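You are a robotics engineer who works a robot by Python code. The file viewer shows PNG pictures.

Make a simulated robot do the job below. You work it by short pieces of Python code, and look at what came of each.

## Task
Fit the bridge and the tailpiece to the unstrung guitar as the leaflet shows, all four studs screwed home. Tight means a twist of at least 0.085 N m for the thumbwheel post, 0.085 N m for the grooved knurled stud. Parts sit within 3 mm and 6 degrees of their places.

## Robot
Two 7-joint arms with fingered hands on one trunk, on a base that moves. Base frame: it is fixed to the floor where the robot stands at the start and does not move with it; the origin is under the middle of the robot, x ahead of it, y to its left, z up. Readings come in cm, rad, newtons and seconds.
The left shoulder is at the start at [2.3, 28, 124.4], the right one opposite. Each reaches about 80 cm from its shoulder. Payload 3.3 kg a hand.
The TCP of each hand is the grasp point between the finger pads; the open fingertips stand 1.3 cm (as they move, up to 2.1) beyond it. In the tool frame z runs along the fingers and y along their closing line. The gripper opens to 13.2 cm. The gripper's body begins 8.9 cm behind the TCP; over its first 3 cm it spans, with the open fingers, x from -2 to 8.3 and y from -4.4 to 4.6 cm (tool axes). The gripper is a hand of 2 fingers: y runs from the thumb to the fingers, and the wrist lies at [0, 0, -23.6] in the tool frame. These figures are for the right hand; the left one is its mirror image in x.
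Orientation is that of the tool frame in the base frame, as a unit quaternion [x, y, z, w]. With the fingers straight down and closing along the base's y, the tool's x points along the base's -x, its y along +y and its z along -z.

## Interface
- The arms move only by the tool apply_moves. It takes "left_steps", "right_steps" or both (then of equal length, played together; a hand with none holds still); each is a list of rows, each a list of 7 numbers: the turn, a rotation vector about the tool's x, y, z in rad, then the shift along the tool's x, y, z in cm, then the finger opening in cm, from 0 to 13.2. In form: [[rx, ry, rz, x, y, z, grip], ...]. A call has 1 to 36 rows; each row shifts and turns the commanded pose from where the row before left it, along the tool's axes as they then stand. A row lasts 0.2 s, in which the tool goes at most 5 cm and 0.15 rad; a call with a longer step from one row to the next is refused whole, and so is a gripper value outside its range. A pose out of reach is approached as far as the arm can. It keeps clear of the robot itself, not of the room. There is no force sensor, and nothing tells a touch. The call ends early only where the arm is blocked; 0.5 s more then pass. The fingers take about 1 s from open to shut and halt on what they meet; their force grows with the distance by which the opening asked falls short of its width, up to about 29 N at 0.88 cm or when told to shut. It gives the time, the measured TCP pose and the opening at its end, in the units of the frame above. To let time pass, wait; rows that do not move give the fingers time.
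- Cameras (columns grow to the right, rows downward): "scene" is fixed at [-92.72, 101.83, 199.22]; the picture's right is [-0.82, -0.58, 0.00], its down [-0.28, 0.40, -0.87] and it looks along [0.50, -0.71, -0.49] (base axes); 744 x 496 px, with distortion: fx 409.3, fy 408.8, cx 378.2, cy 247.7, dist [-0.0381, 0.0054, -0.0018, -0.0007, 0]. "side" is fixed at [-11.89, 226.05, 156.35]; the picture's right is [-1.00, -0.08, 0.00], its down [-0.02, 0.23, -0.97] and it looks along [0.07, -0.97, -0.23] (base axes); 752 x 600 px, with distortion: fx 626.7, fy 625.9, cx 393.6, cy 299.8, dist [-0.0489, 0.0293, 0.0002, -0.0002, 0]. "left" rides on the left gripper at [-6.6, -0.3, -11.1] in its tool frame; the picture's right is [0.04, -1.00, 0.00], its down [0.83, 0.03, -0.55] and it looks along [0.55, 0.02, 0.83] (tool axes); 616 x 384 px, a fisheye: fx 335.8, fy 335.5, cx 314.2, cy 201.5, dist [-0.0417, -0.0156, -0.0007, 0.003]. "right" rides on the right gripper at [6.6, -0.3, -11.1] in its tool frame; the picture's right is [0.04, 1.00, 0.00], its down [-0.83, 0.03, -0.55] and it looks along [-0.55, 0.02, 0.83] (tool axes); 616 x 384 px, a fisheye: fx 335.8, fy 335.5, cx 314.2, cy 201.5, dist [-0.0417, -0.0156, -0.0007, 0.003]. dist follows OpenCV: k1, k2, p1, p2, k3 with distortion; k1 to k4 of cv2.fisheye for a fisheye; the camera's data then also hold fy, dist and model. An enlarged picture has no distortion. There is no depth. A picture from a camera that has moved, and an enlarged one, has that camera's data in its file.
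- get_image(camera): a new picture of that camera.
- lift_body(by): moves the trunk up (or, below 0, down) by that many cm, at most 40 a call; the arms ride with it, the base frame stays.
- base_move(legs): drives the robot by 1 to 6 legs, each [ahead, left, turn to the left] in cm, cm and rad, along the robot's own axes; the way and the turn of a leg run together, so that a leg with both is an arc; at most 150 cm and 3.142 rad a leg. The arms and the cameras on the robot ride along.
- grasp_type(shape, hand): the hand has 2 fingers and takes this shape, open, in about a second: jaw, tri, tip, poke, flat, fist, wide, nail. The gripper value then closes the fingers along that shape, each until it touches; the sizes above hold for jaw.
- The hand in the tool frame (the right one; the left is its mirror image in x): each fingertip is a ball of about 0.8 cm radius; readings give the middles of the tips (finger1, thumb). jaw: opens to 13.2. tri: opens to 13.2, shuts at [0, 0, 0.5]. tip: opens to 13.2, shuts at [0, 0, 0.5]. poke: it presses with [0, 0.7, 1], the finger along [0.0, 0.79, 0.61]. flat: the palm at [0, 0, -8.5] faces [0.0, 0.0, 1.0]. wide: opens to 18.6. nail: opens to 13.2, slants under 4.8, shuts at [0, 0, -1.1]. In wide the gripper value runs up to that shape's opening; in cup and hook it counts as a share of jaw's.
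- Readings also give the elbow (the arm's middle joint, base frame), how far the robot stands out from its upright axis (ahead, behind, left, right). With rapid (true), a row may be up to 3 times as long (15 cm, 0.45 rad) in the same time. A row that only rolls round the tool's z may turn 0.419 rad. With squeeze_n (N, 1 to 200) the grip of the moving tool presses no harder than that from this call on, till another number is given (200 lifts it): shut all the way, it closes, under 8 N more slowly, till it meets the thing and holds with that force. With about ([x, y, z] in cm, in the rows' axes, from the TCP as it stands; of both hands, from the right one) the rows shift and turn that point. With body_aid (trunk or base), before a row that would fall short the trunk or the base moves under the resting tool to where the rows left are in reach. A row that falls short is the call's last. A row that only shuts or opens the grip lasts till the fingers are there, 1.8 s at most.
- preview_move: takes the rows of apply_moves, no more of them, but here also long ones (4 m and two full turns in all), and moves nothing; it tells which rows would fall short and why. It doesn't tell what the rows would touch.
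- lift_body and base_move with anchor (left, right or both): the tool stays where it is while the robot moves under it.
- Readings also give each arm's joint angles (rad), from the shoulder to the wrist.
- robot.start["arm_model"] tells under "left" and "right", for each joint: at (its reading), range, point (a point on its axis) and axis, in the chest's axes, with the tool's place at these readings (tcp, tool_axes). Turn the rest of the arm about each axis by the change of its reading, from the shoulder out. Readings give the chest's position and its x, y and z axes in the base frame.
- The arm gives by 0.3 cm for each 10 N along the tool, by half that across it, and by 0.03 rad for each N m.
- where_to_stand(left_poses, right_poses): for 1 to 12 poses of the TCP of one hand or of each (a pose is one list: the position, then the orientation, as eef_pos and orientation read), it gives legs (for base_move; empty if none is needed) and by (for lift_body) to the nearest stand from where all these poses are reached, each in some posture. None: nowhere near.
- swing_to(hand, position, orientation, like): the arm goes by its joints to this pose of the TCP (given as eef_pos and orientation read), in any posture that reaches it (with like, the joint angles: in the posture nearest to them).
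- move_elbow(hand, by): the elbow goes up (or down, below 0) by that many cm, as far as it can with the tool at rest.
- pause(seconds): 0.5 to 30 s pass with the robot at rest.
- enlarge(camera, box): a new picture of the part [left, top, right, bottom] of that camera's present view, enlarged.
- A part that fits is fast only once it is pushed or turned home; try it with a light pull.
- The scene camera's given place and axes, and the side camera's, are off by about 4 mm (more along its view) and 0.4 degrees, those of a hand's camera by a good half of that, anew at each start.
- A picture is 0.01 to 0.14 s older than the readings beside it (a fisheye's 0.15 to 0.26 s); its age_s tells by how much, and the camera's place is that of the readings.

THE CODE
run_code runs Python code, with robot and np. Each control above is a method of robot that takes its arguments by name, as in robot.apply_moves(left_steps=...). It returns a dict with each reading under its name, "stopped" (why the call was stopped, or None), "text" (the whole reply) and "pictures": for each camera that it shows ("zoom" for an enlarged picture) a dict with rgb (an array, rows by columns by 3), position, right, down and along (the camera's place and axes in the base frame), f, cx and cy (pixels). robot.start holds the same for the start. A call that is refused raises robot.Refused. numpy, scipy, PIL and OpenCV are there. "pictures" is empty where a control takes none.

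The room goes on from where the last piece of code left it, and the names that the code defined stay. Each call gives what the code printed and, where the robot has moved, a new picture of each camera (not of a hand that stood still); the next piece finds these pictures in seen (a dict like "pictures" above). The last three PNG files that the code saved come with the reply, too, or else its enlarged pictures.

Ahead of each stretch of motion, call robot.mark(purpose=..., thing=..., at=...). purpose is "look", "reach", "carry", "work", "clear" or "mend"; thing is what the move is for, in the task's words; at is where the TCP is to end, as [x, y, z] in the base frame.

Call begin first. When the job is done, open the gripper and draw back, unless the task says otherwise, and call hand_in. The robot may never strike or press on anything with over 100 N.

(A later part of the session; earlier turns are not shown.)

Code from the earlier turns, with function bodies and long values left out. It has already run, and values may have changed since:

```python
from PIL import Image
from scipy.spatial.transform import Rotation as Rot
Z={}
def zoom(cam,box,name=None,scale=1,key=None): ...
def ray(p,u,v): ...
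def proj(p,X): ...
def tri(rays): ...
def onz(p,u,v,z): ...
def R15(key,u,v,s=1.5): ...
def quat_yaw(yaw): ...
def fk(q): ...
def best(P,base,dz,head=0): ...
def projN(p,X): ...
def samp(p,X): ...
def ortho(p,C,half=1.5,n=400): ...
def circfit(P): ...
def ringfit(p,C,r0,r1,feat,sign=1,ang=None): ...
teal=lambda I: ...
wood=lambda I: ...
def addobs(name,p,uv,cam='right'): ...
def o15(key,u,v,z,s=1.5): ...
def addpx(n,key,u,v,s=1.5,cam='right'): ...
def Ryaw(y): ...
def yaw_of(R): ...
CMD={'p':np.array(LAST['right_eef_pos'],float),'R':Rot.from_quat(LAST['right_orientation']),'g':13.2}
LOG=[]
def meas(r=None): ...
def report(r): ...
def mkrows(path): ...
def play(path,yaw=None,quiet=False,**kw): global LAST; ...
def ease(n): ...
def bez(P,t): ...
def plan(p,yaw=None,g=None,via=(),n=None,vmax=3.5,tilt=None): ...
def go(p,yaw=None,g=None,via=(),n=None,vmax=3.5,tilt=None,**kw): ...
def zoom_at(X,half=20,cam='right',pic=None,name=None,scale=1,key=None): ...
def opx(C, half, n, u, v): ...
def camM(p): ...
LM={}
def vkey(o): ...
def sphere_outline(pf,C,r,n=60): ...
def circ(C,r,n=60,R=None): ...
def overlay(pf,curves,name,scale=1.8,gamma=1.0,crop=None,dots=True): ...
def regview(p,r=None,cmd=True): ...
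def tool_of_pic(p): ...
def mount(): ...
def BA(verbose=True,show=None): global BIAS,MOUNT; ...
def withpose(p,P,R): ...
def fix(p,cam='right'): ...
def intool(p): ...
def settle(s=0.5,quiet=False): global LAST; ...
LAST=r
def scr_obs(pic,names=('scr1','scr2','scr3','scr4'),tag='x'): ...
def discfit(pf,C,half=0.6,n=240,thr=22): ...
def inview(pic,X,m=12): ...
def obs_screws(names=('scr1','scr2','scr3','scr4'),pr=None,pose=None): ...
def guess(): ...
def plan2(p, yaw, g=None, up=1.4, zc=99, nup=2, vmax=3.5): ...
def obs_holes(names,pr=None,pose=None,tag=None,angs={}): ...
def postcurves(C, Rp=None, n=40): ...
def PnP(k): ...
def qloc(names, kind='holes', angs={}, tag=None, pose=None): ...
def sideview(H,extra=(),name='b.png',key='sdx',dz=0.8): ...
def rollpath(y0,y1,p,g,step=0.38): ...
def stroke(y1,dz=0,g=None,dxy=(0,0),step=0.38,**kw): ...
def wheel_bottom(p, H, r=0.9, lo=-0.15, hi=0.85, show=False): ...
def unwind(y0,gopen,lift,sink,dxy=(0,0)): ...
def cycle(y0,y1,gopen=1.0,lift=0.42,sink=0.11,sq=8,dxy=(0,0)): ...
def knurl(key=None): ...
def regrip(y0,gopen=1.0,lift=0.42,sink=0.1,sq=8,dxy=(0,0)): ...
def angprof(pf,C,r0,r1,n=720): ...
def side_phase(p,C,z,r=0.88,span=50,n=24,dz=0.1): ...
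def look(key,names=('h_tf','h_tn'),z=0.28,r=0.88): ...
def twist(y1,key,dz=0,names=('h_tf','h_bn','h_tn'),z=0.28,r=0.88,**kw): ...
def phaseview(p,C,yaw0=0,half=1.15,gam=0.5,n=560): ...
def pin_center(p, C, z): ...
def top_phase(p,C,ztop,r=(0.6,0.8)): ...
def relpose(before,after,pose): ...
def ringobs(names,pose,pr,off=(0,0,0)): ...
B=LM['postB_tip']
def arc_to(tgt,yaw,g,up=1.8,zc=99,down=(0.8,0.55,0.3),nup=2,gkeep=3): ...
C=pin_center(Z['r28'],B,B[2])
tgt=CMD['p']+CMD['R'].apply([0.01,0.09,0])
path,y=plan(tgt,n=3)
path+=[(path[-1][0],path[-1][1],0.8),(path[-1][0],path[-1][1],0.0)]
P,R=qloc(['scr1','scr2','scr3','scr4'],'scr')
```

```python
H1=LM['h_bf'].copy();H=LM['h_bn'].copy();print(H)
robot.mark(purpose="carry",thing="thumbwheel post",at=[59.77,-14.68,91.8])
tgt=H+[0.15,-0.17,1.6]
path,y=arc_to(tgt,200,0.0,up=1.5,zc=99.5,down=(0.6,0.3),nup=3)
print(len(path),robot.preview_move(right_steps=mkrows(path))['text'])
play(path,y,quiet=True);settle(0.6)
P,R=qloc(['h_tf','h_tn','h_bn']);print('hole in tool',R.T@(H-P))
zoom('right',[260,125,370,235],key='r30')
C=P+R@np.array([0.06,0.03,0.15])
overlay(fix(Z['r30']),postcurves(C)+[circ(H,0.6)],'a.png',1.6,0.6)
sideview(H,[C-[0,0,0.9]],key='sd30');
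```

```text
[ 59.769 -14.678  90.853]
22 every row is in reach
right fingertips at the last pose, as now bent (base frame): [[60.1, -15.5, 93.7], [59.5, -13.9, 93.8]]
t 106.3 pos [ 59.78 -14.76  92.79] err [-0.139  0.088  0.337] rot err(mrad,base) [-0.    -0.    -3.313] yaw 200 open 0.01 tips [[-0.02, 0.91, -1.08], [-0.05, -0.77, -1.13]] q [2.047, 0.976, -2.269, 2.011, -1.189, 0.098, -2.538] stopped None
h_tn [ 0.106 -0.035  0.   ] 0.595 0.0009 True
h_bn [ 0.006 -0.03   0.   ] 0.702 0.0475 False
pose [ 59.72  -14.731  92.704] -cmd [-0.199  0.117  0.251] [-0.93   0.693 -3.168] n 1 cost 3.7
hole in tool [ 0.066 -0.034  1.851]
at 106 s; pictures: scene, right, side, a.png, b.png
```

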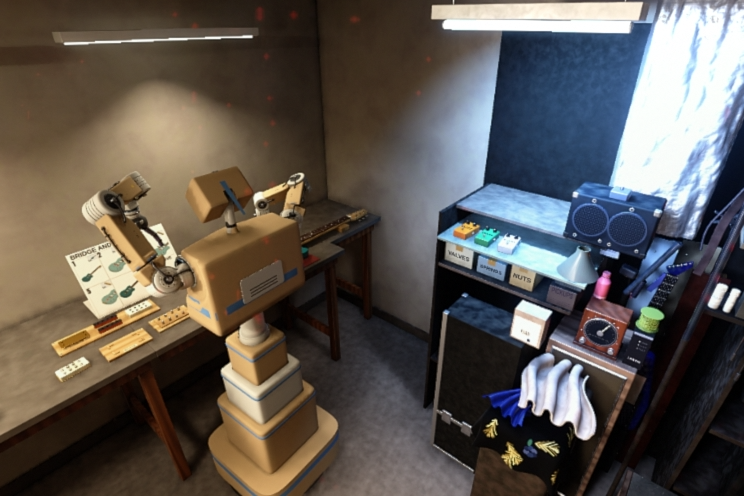

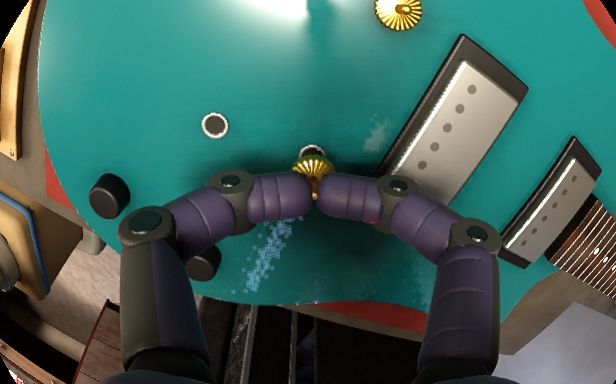

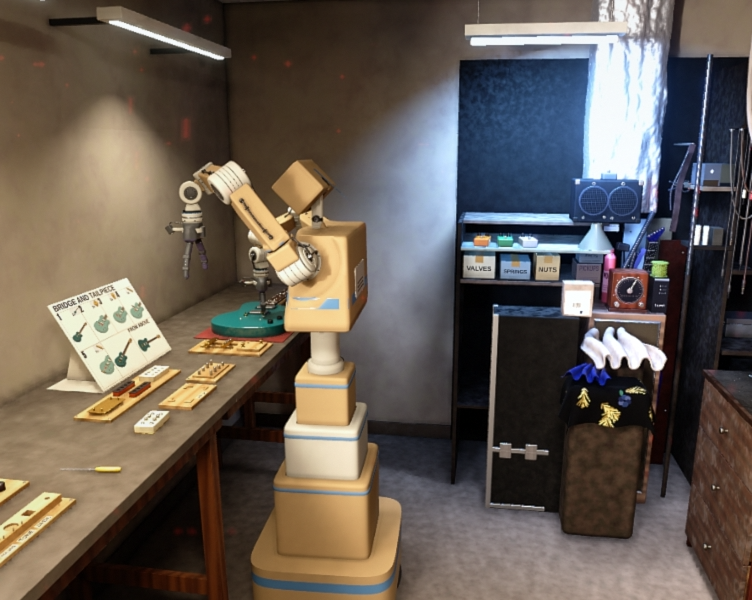

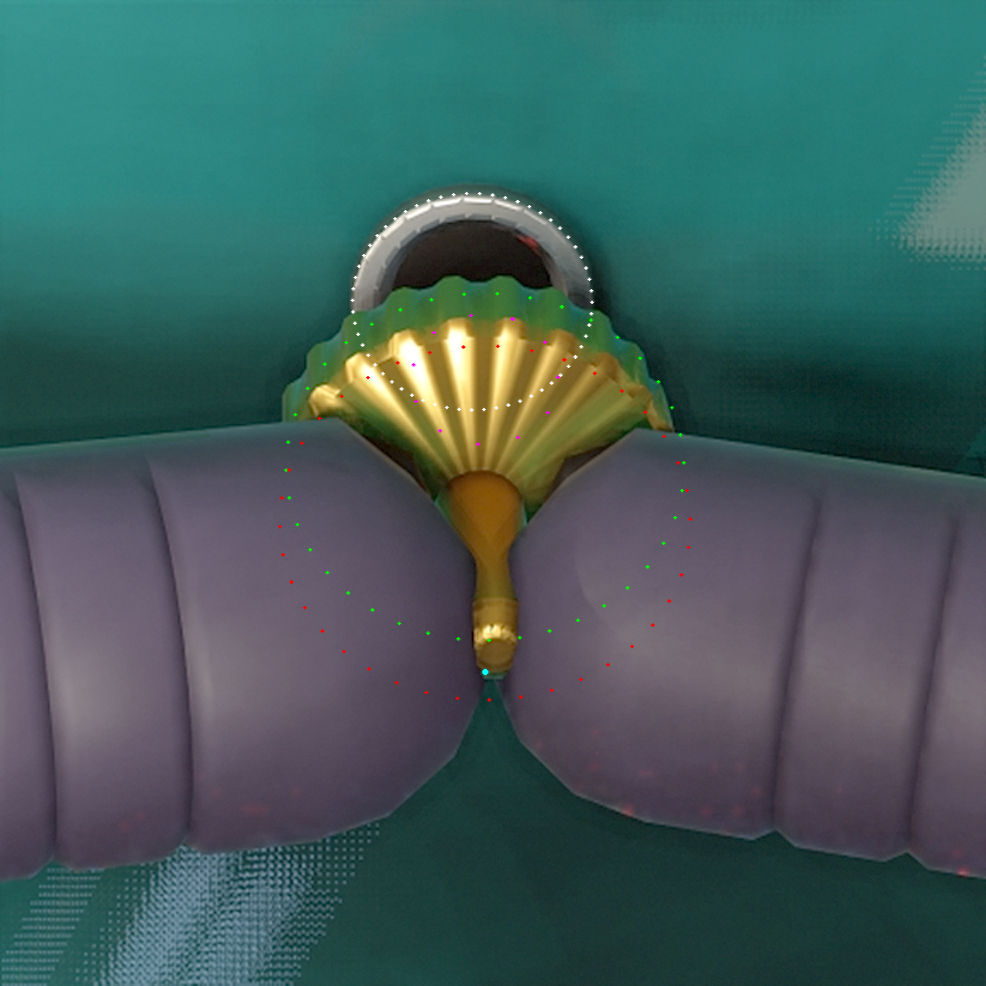

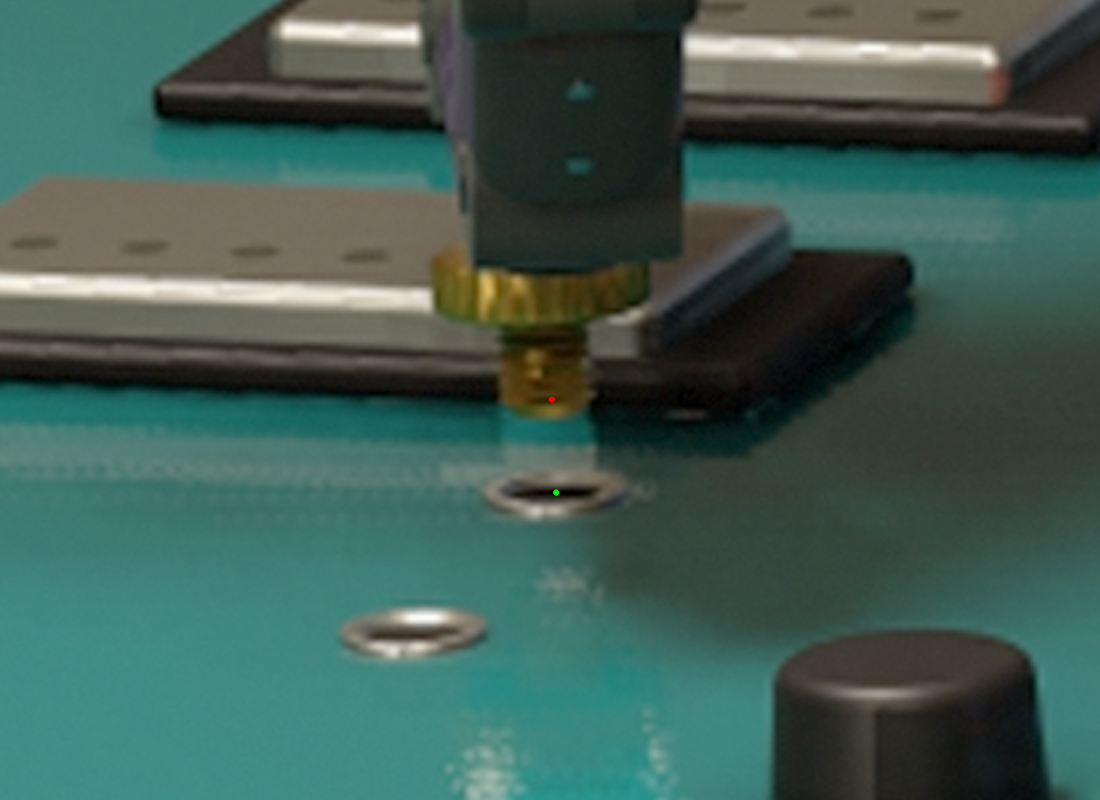

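```python
tipT=np.array([0.115,-0.035,1.1])
Rn=(Rot.from_euler('z',16,degrees=True)*Rot.from_matrix(R)).as_matrix()
d=H+[0,0,0.14]-(P+Rn@tipT);print(d)
go(CMD['p']+d,216,n=3,quiet=True);settle(0.5)
def ang_vis(yaw,w=75): return (yaw+180-w,yaw+180+w)
P,R=qloc(['h_tf','h_tn']);print('tip-hole',P+R@tipT-H,'hole in tool',R.T@(H-P))
zoom('right',[260,125,370,235],key='r31')
overlay(fix(Z['r31']),[circ(H,0.6)],'a.png',1.6,0.6)
sideview(H,[P+R@tipT],key='sd31');
```

```text
[-0.023 -0.042 -0.611]
t 107.8 pos [ 59.74 -14.82  92.01] err [-0.156  0.07   0.168] rot err(mrad,base) [ 0.666  4.422 -6.322] yaw 216 open 0.12 tips [[-0.05, 0.83, -1.07], [-0.01, -0.92, -1.18]] q [2.03, 0.969, -2.283, 1.997, -1.166, 0.091, -2.824] stopped None
h_tn [ 0.014 -0.033  0.   ] 0.599 0.0013 True
pose [ 59.744 -14.751  91.981] -cmd [-0.151  0.139  0.139] [ 0.619  4.015 -2.877] n 1 cost 3.5
tip-hole [0.044 0.024 0.028] hole in tool [ 0.066 -0.041  1.128]
at 108 s; pictures: scene, right, side, a.png, b.png
```

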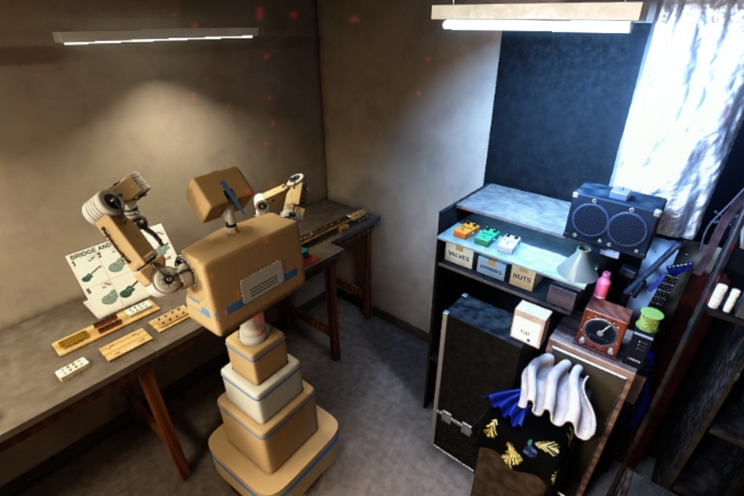

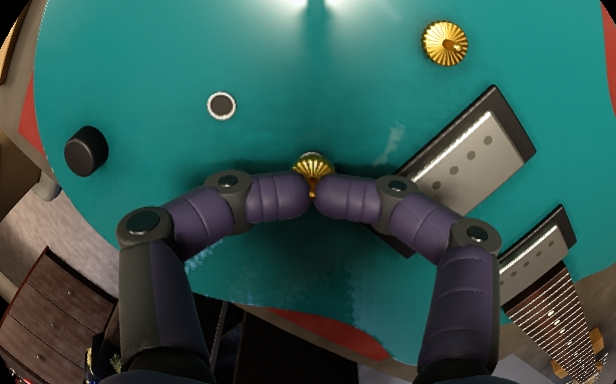

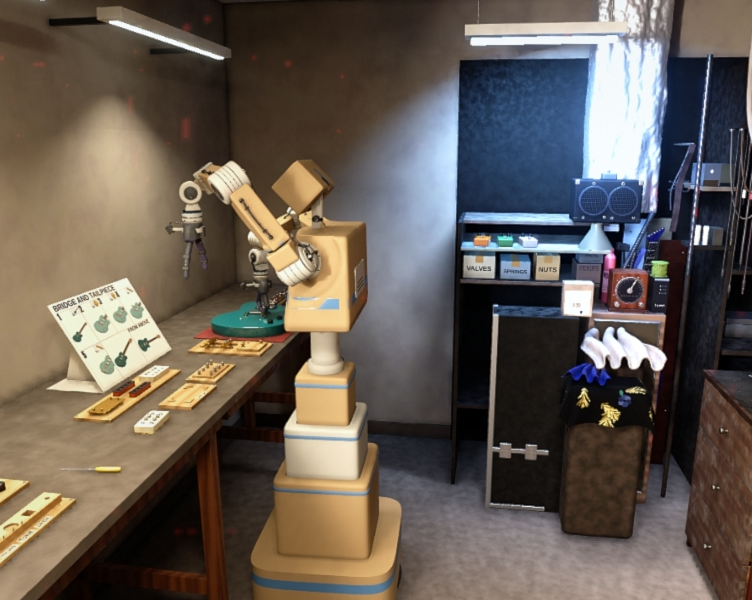

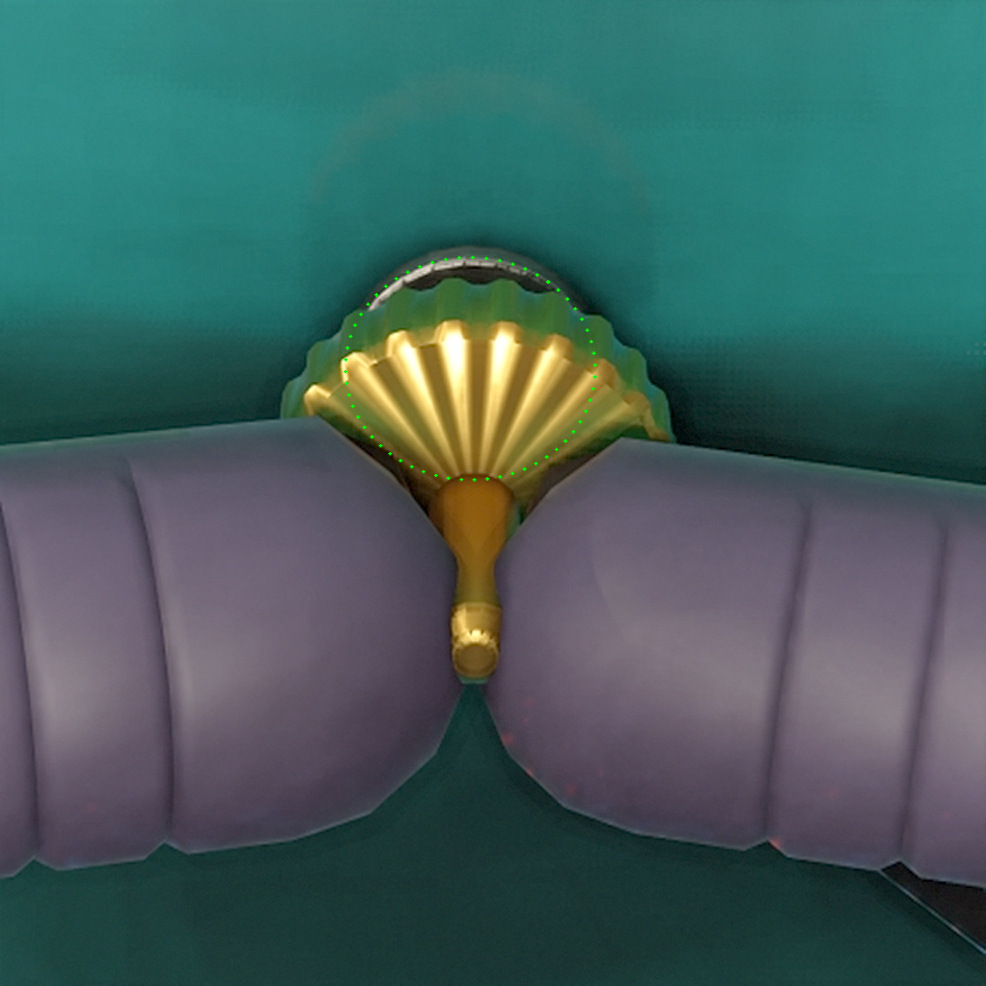

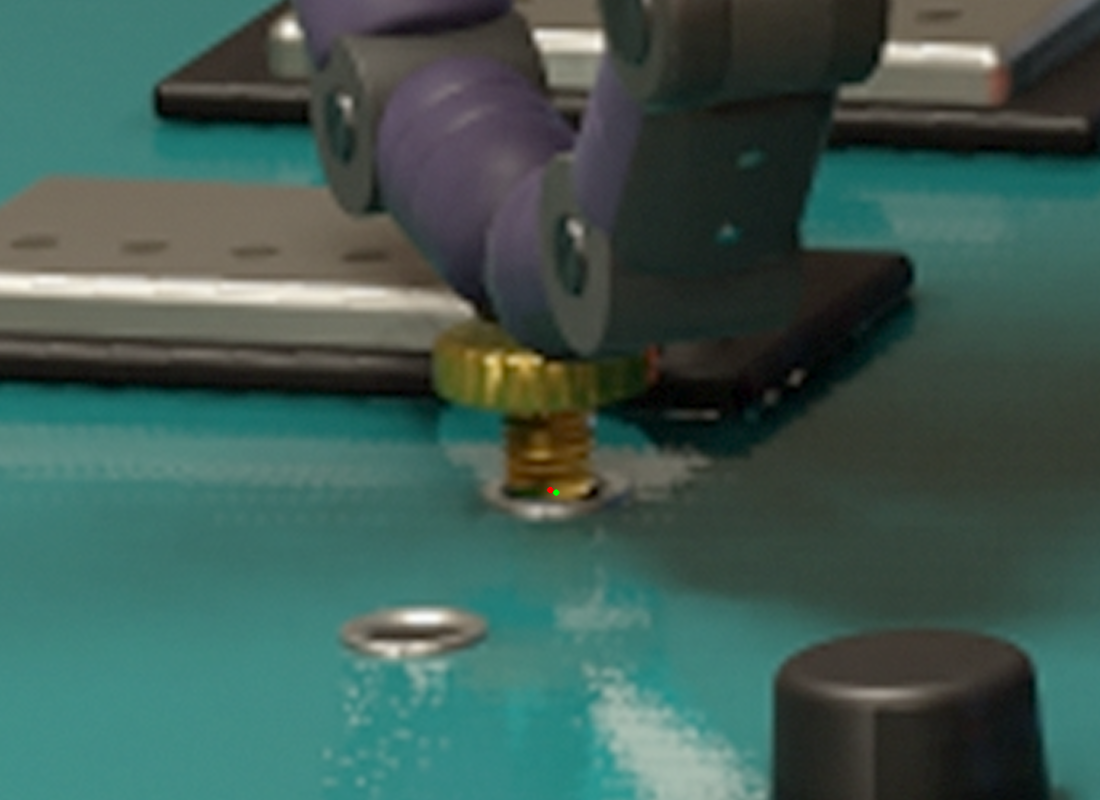

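```python
robot.mark(purpose="work",thing="thumbwheel post",at=[59.77,-14.68,91.0])
go(CMD['p']+[-0.02,-0.01,-0.62],n=4,quiet=True);settle(0.5)
P,R=qloc(['h_tf','h_tn']);print('tip-hole',P+R@tipT-H,'hole in tool',R.T@(H-P))
zoom('right',[260,125,370,235],'a.png',1.6,key='r32')
sideview(H,[P+R@tipT],key='sd32');print(wheel_bottom(Z['sd32'],H,show=True))
```

```text
t 109.6 pos [ 59.79 -14.85  91.55] err [-0.086  0.05   0.328] rot err(mrad,base) [ 0.666  4.422 -6.322] yaw 216 open 0.12 tips [[-0.04, 0.67, -1.19], [-0.01, -0.92, -1.18]] q [2.016, 0.969, -2.285, 1.99, -1.155, 0.082, -2.829] stopped None
h_tn [ 0.12  -0.035  0.   ] 0.589 0.0016 True
pose [ 59.687 -14.765  91.51 ] -cmd [-0.188  0.135  0.288] [ 1.967  4.981 -3.004] n 1 cost 9.0
tip-hole [-0.015  0.011 -0.444] hole in tool [ 0.119 -0.02   0.656]
[0.605 0.605 0.61  0.6   0.595 0.595 0.6   0.61  0.62  0.62  0.615 0.63 ]
0.6075000000000006
at 110 s; pictures: scene, right, side, a.png, b.png
```

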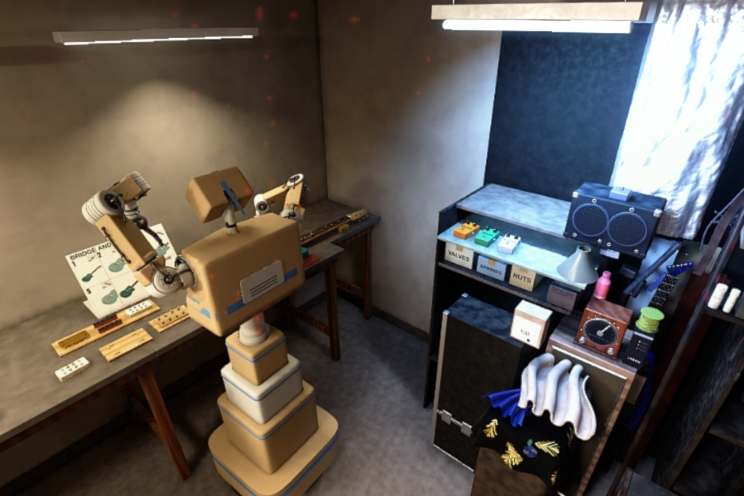

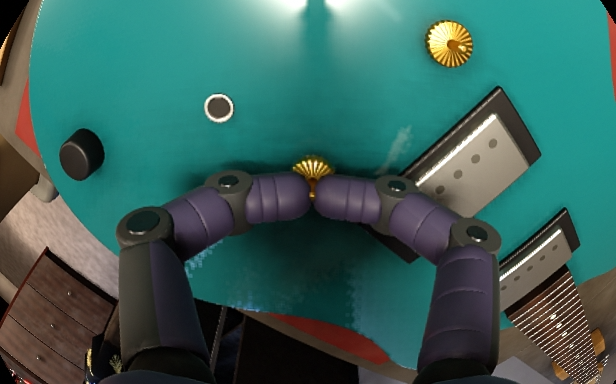

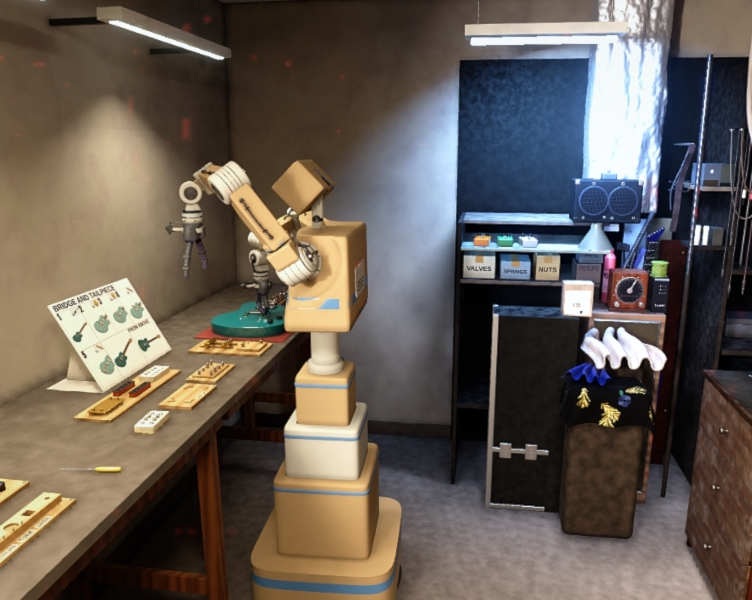

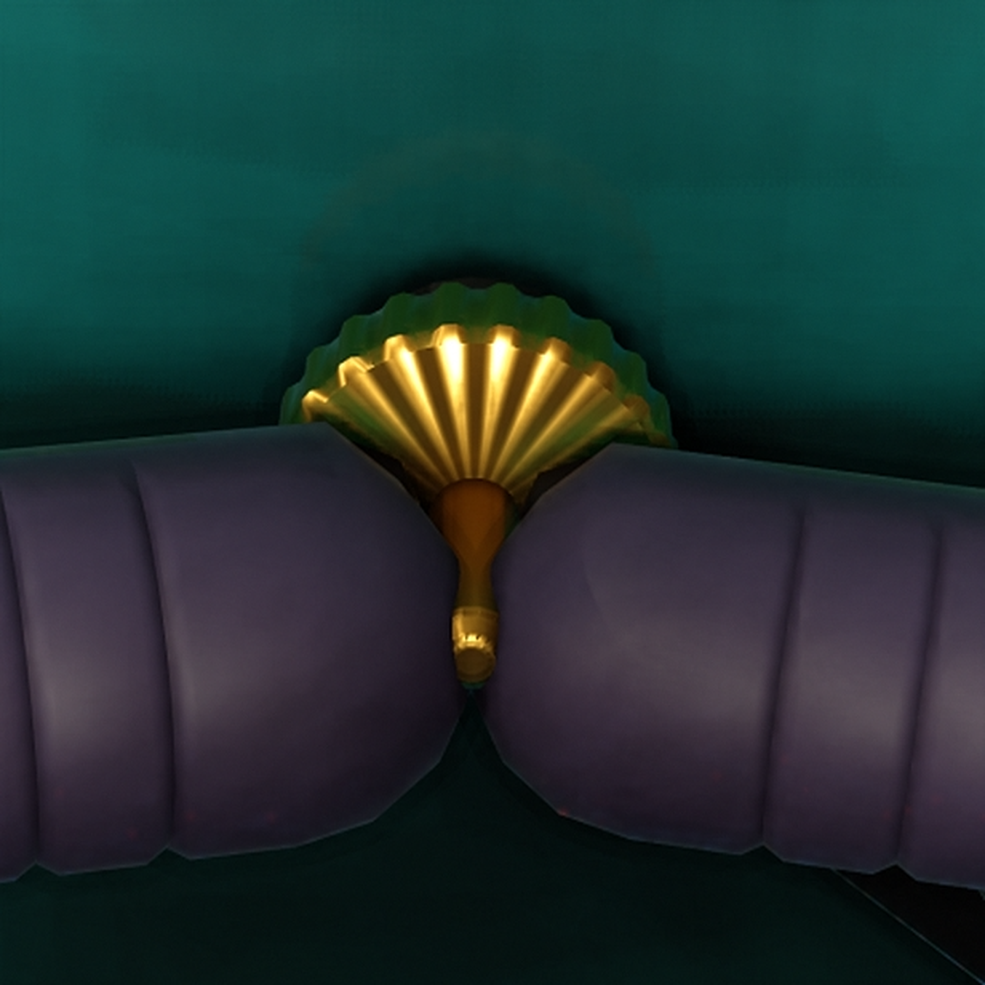

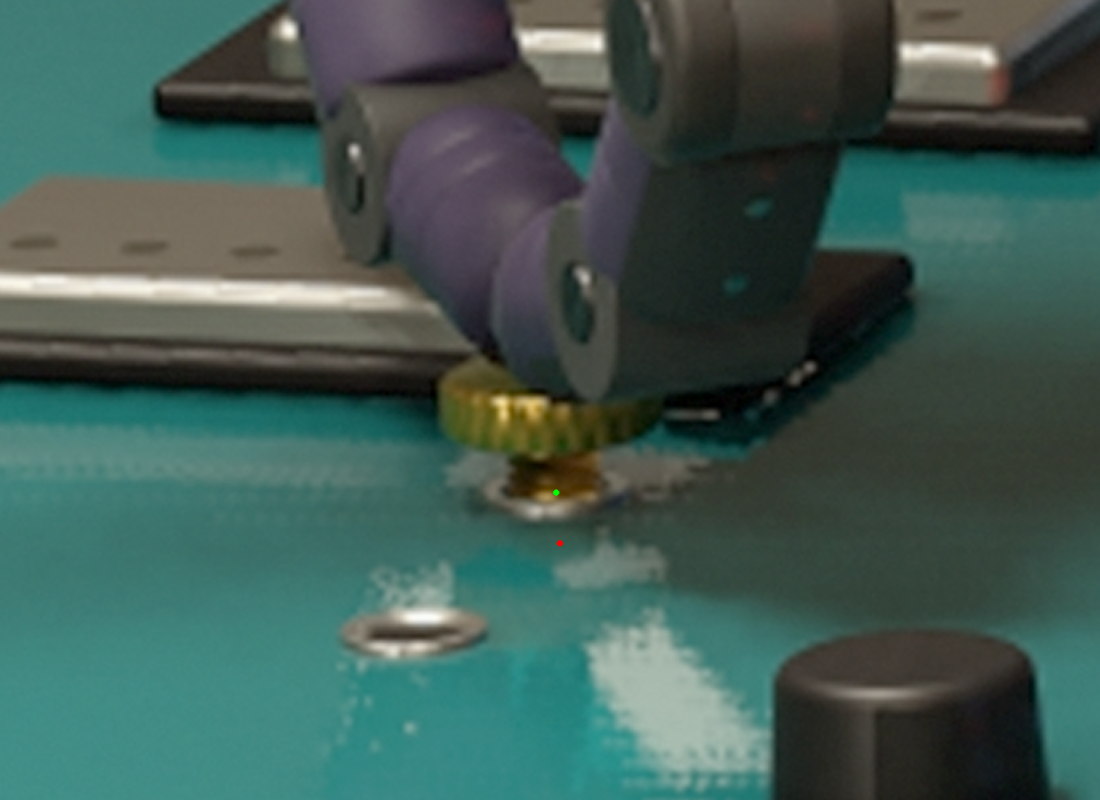

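```python
def orbit(y1,e,dz=-0.06,step=0.35,**kw):
    global LAST
    e=np.array([e[0],e[1],0.]);y0=CMD['yaw'];c=CMD['p']+CMD['R'].apply(e)
    tot=np.radians(y0-y1)-0.12;n=int(np.ceil(tot/step))
    rows=[[0,0,0.12,0,0,-dz,CMD['g']]]+[[0,0,tot/n,0,0,0,CMD['g']]]*n
    try:
        r=robot.apply_moves(right_steps=rows,about=[float(x) for x in e],**kw)
    except robot.Refused as ex:
        print('refused',ex);return None
    CMD['R']=Ryaw(y1);CMD['yaw']=y1;CMD['p']=c-CMD['R'].apply(e)+[0,0,dz];LAST=r;LOG.append(r)
    if r['stopped']: print(r['text'])
    return r
AXC=CMD['p']+CMD['R'].apply([0.11,-0.02,0]);print(AXC,AXC-H)
r=orbit(-110,[0.11,-0.02])
if r:
    settle(0.5);sideview(H,key='sd33');print(wheel_bottom(Z['sd33'],H,show=True))
    P,R=qloc(['h_tf','h_tn']);print('hole in tool',R.T@(H-P))
    zoom('right',[260,125,370,235],'a.png',1.6,key='r33')
```

```text
[ 59.953 -14.819  91.222] [ 0.184 -0.141  0.369]
t 113.9 pos [ 59.74 -14.86  91.51] err [-0.194  0.069  0.348] rot err(mrad,base) [ 0.     0.    -6.341] yaw -110 open 0.09 tips [[0.04, 0.8, -1.12], [-0.03, -0.82, -1.22]] q [1.815, 1.031, -2.002, 1.97, -1.309, 0.017, 2.826] stopped None
[0.52  0.495 0.5   0.5   0.49  0.485 0.51  0.515 0.505 0.505 0.525 0.545]
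0.5050000000000006
h_tf [-0.074  0.032  0.   ] 0.593 0.003 True
h_tn [ 0.072 -0.022  0.   ] 0.595 0.0012 True
pose [ 59.723 -14.78   91.441] -cmd [-0.211  0.15   0.279] [ 1.771 -0.324 -4.493] n 2 cost 5.1
hole in tool [0.11  0.009 0.588]
at 114 s; pictures: scene, right, side, b.png, a.png
```

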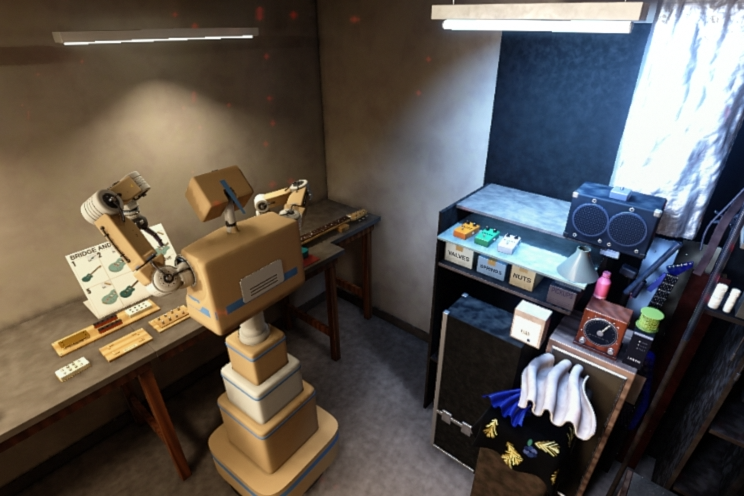

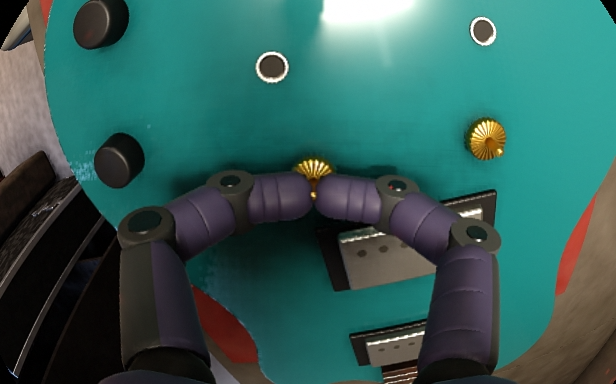

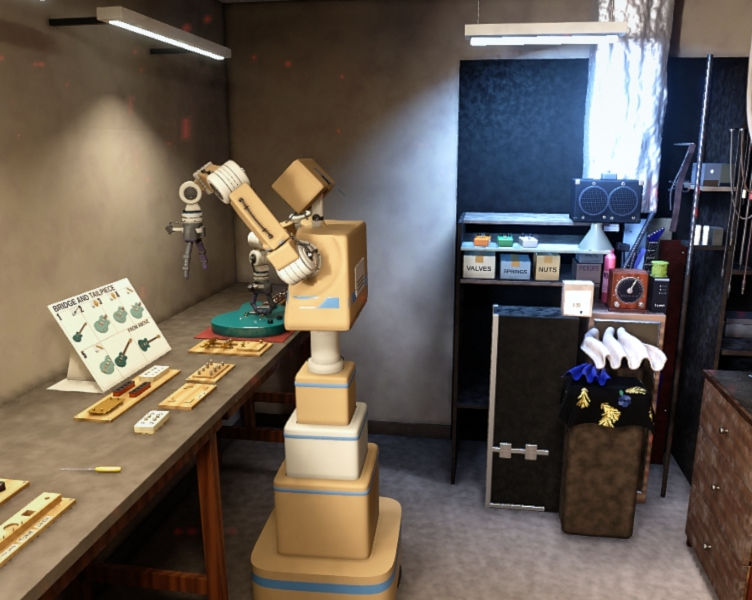

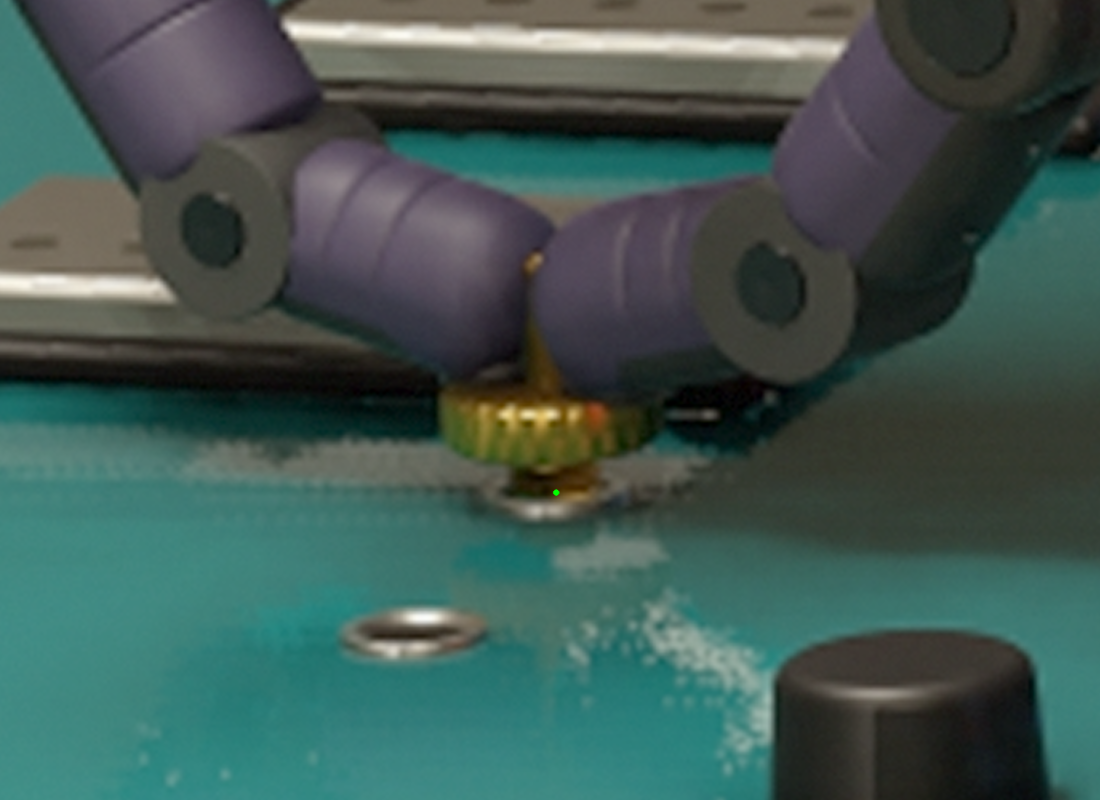

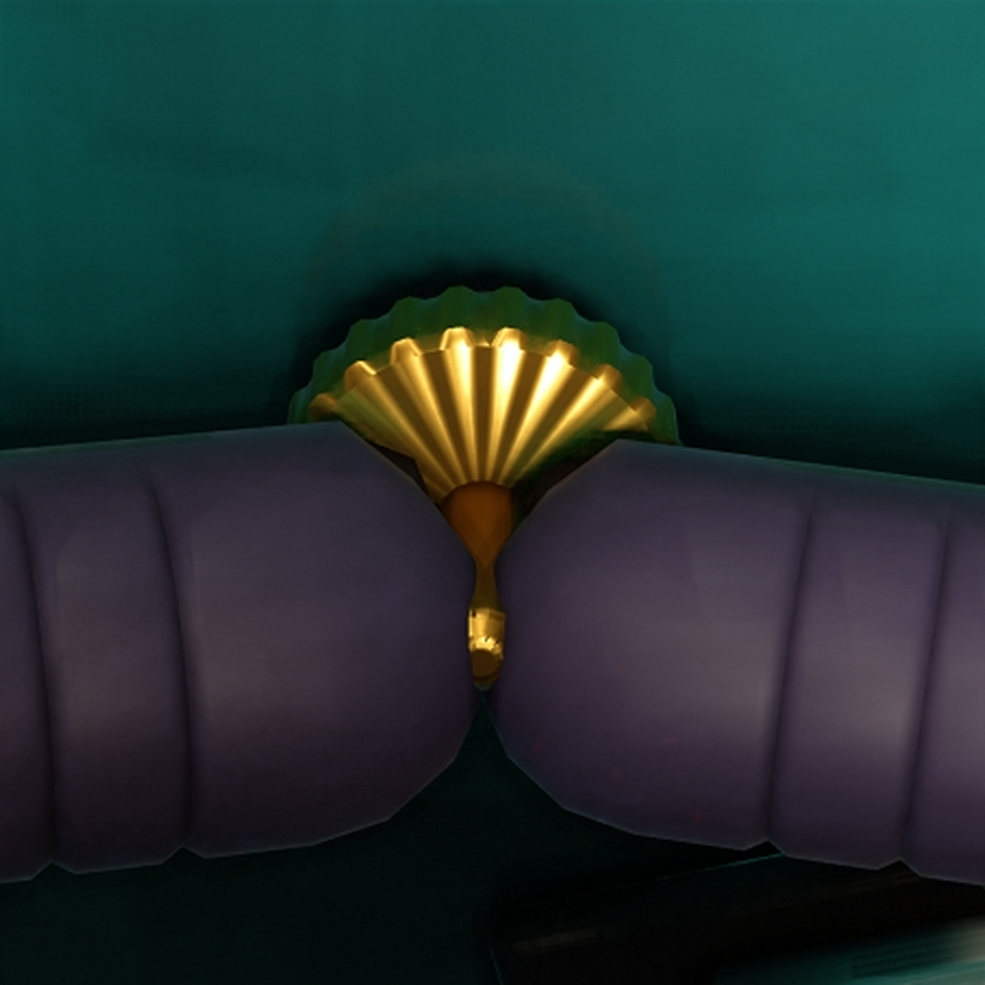

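```python
ims=[];hprev=0.505
for i in range(4):
    dxy=(AXC-CMD['p'])[:2] if i==0 else (0,0)
    r=cycle(217,-111,sink=0.11 if i==0 else 0.10,dxy=dxy);settle(0.5)
    ims.append(sideview(H,key='sd34_%d'%i,name=None)[200:600,250:850]);h=wheel_bottom(Z['sd34_%d'%i],H,hi=hprev+0.1,lo=hprev-0.22,show=True);print(h)
    if r['stopped'] or hprev-h<0.05: break
    hprev=h
Image.fromarray(np.vstack([np.hstack(ims[:2]),np.hstack(ims[-2:])]) if len(ims)>1 else ims[0]).save('b.png')
zoom('right',[260,125,370,235],'a.png',1.6,key='r34');
```

```text
regrip 0.13 [[0.01, 0.92, -1.06], [-0.04, -0.79, -1.12]] -2.847 None
t 123.2 pos [ 59.89 -14.67  91.26] err [-0.063  0.149  0.208] rot err(mrad,base) [1.031 5.561 1.121] yaw -111 open 0.25 tips [[-0.01, 0.72, -1.25], [0.03, -0.85, -1.23]] q [1.855, 1.014, -2.046, 1.97, -1.293, 0.038, 2.85] stopped None
[0.415 0.405 0.395 0.395 0.395 0.39  0.405 0.405 0.44  0.43  0.42  0.405]
0.40500000000000014
regrip 0.17 [[-0.01, 0.78, -1.1], [0.02, -0.88, -1.04]] -2.866 None
t 132.7 pos [ 59.88 -14.71  91.23] err [-0.073  0.109  0.278] rot err(mrad,base) [-0.617  4.428 -6.088] yaw -111 open 0.17 tips [[0.02, 0.73, -1.19], [0.02, -0.89, -1.17]] q [1.791, 1.025, -1.974, 1.962, -1.323, 0.012, 2.843] stopped None
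[0.31  0.3   0.305 0.285 0.28  0.28  0.305 0.315 0.315 0.325 0.31  0.38 ]
0.3075000000000003
regrip 0.39 [[-0.05, 1.04, -1.08], [0.0, -1.09, -1.28]] -2.845 None
t 142.0 pos [ 59.75 -14.62  91.08] err [-0.203  0.199  0.228] rot err(mrad,base) [ 3.811  5.046 -6.088] yaw -111 open 0.22 tips [[-0.04, 0.86, -1.15], [0.01, -0.89, -1.15]] q [1.782, 1.03, -1.963, 1.958, -1.325, 0.01, 2.836] stopped None
[0.213 0.208 0.198 0.198 0.198 0.183 0.208 0.203 0.378 0.213 0.208 0.393]
0.20750000000000038
regrip 0.23 [[-0.02, 0.86, -1.15], [0.0, -0.9, -1.13]] -2.848 None
t 151.7 pos [ 59.83 -14.63  91.03] err [-0.123  0.189  0.278] rot err(mrad,base) [ 0.     0.    -4.959] yaw -111 open 0.21 tips [[0.03, 0.69, -1.28], [0.04, -0.8, -1.3]] q [1.827, 1.021, -2.026, 1.969, -1.292, 0.017, 2.85] stopped None
[0.083 0.083 0.098 0.083 0.073 0.068 0.108 0.108 0.113 0.113 0.103 0.088]
0.09250000000000039
at 152 s; pictures: scene, right, side, b.png, a.png
```

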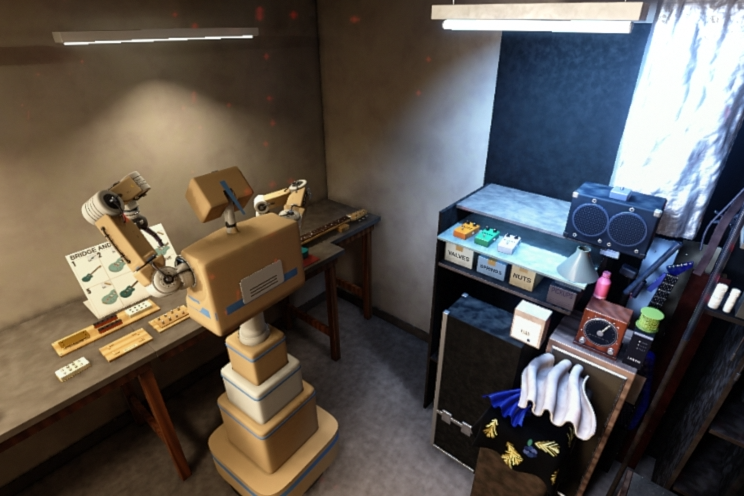

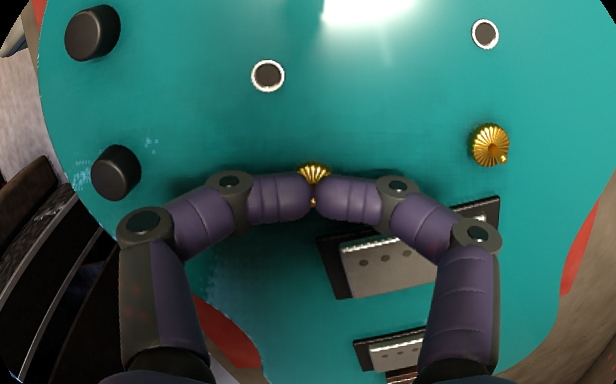

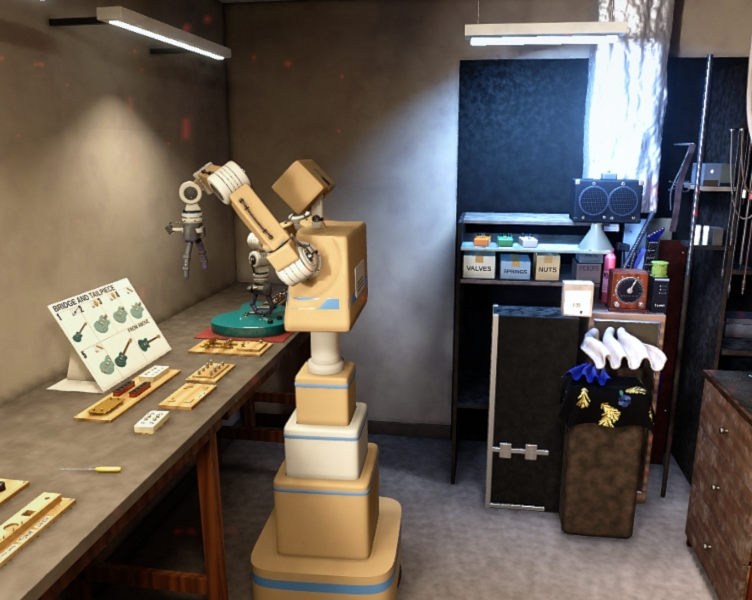

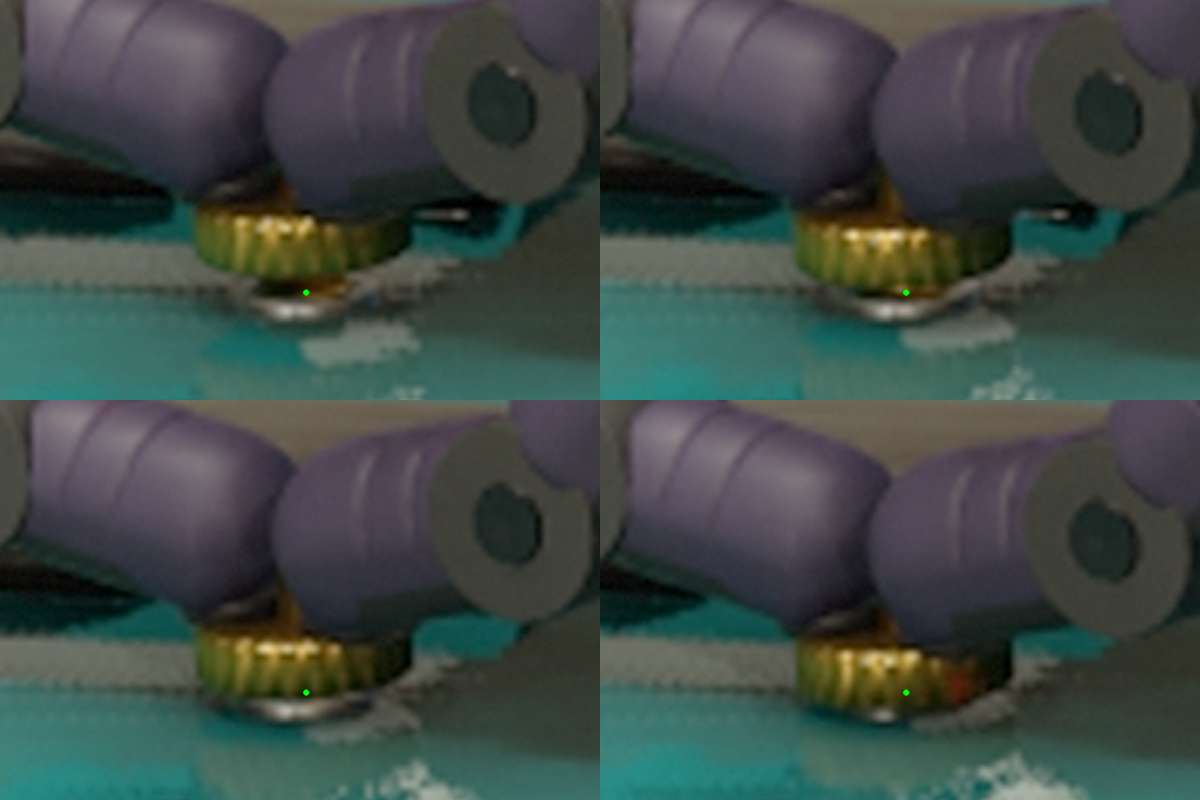

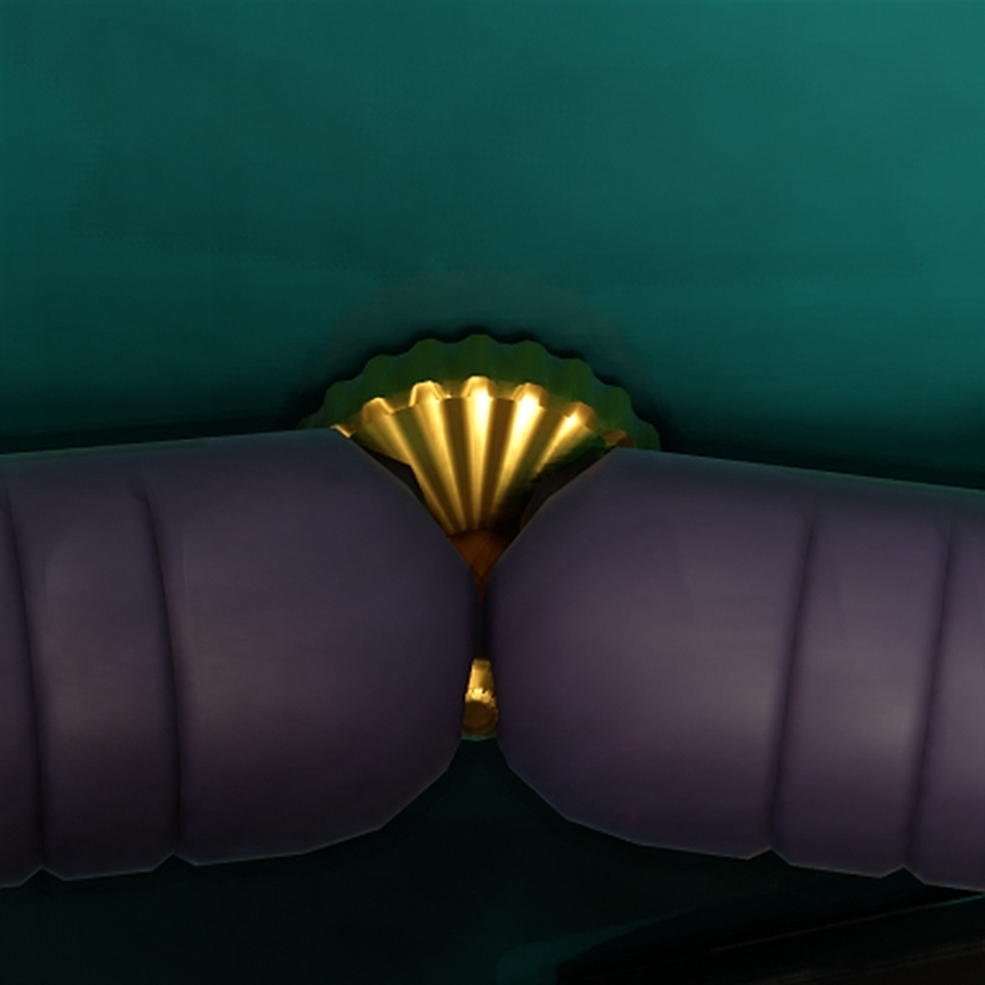

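```python
p=CMD['p'].copy();R=CMD['R'];q=np.array([AXC[0],AXC[1],90.45]);up=p+[0,0,0.45]
path=[(p+[0,0,0.2],R,2.6),(p+[0,0,0.4],R,2.6),(up,Ryaw(-104),2.6)]+rollpath(-104,-66,up,2.6,0.3)
path+=[(up*0.6+q*0.4,Ryaw(-59),2.6),(up*0.2+q*0.8,Ryaw(-53),2.6),(q,Ryaw(-51),2.6)]
play(path,-51,quiet=True);settle(0.5)
P,R=qloc(['h_tf','h_tn']);print('hole in tool',R.T@(H-P))
sideview(H,key='sd35');print(wheel_bottom(Z['sd35'],H,show=True,hi=0.3),side_phase(Z['sd35'],H,0.28))
zoom('right',[260,135,370,235],key='r35');C=pin_center(Z['r35'],H,H[2]+1.69);print(C-H,R.T@(C-P),top_phase(Z['r35'],C,H[2]+0.57))
overlay(fix(Z['r35']),[circ(H+[0,0,0.55],0.88),C],'a.png',1.6,0.5);
```

```text
t 154.3 pos [ 59.74 -14.46  90.65] err [-0.213  0.359  0.2  ] rot err(mrad,base) [-0.944  2.666 -7.662] yaw -51 open 2.45 tips [[0.01, 2.08, -1.1], [-0.02, -2.16, -1.16]] q [1.838, 1.005, -2.068, 1.963, -1.26, 0.017, 1.81] stopped None
h_tf [-0.175 -0.24   0.   ] 0.729 0.0314 False
h_tn [-0.097 -0.183  0.   ] 0.592 0.002 True
pose [ 59.83  -14.521  90.613] -cmd [-0.123  0.298  0.163] [-0.46   4.448 -6.193] n 1 cost 7.2
hole in tool [-0.084 -0.147 -0.24 ]
[0.08  0.08  0.09  0.1   0.085 0.085 0.1   0.105 0.12  0.125 0.13  0.105]
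0.10000000000000023 (14.4, 0.03)
[-0.033  0.199  1.69 ] [ 0.096 -0.054 -1.93 ] (5.6, 0.015)
at 154 s; pictures: scene, right, side, b.png, a.png
```

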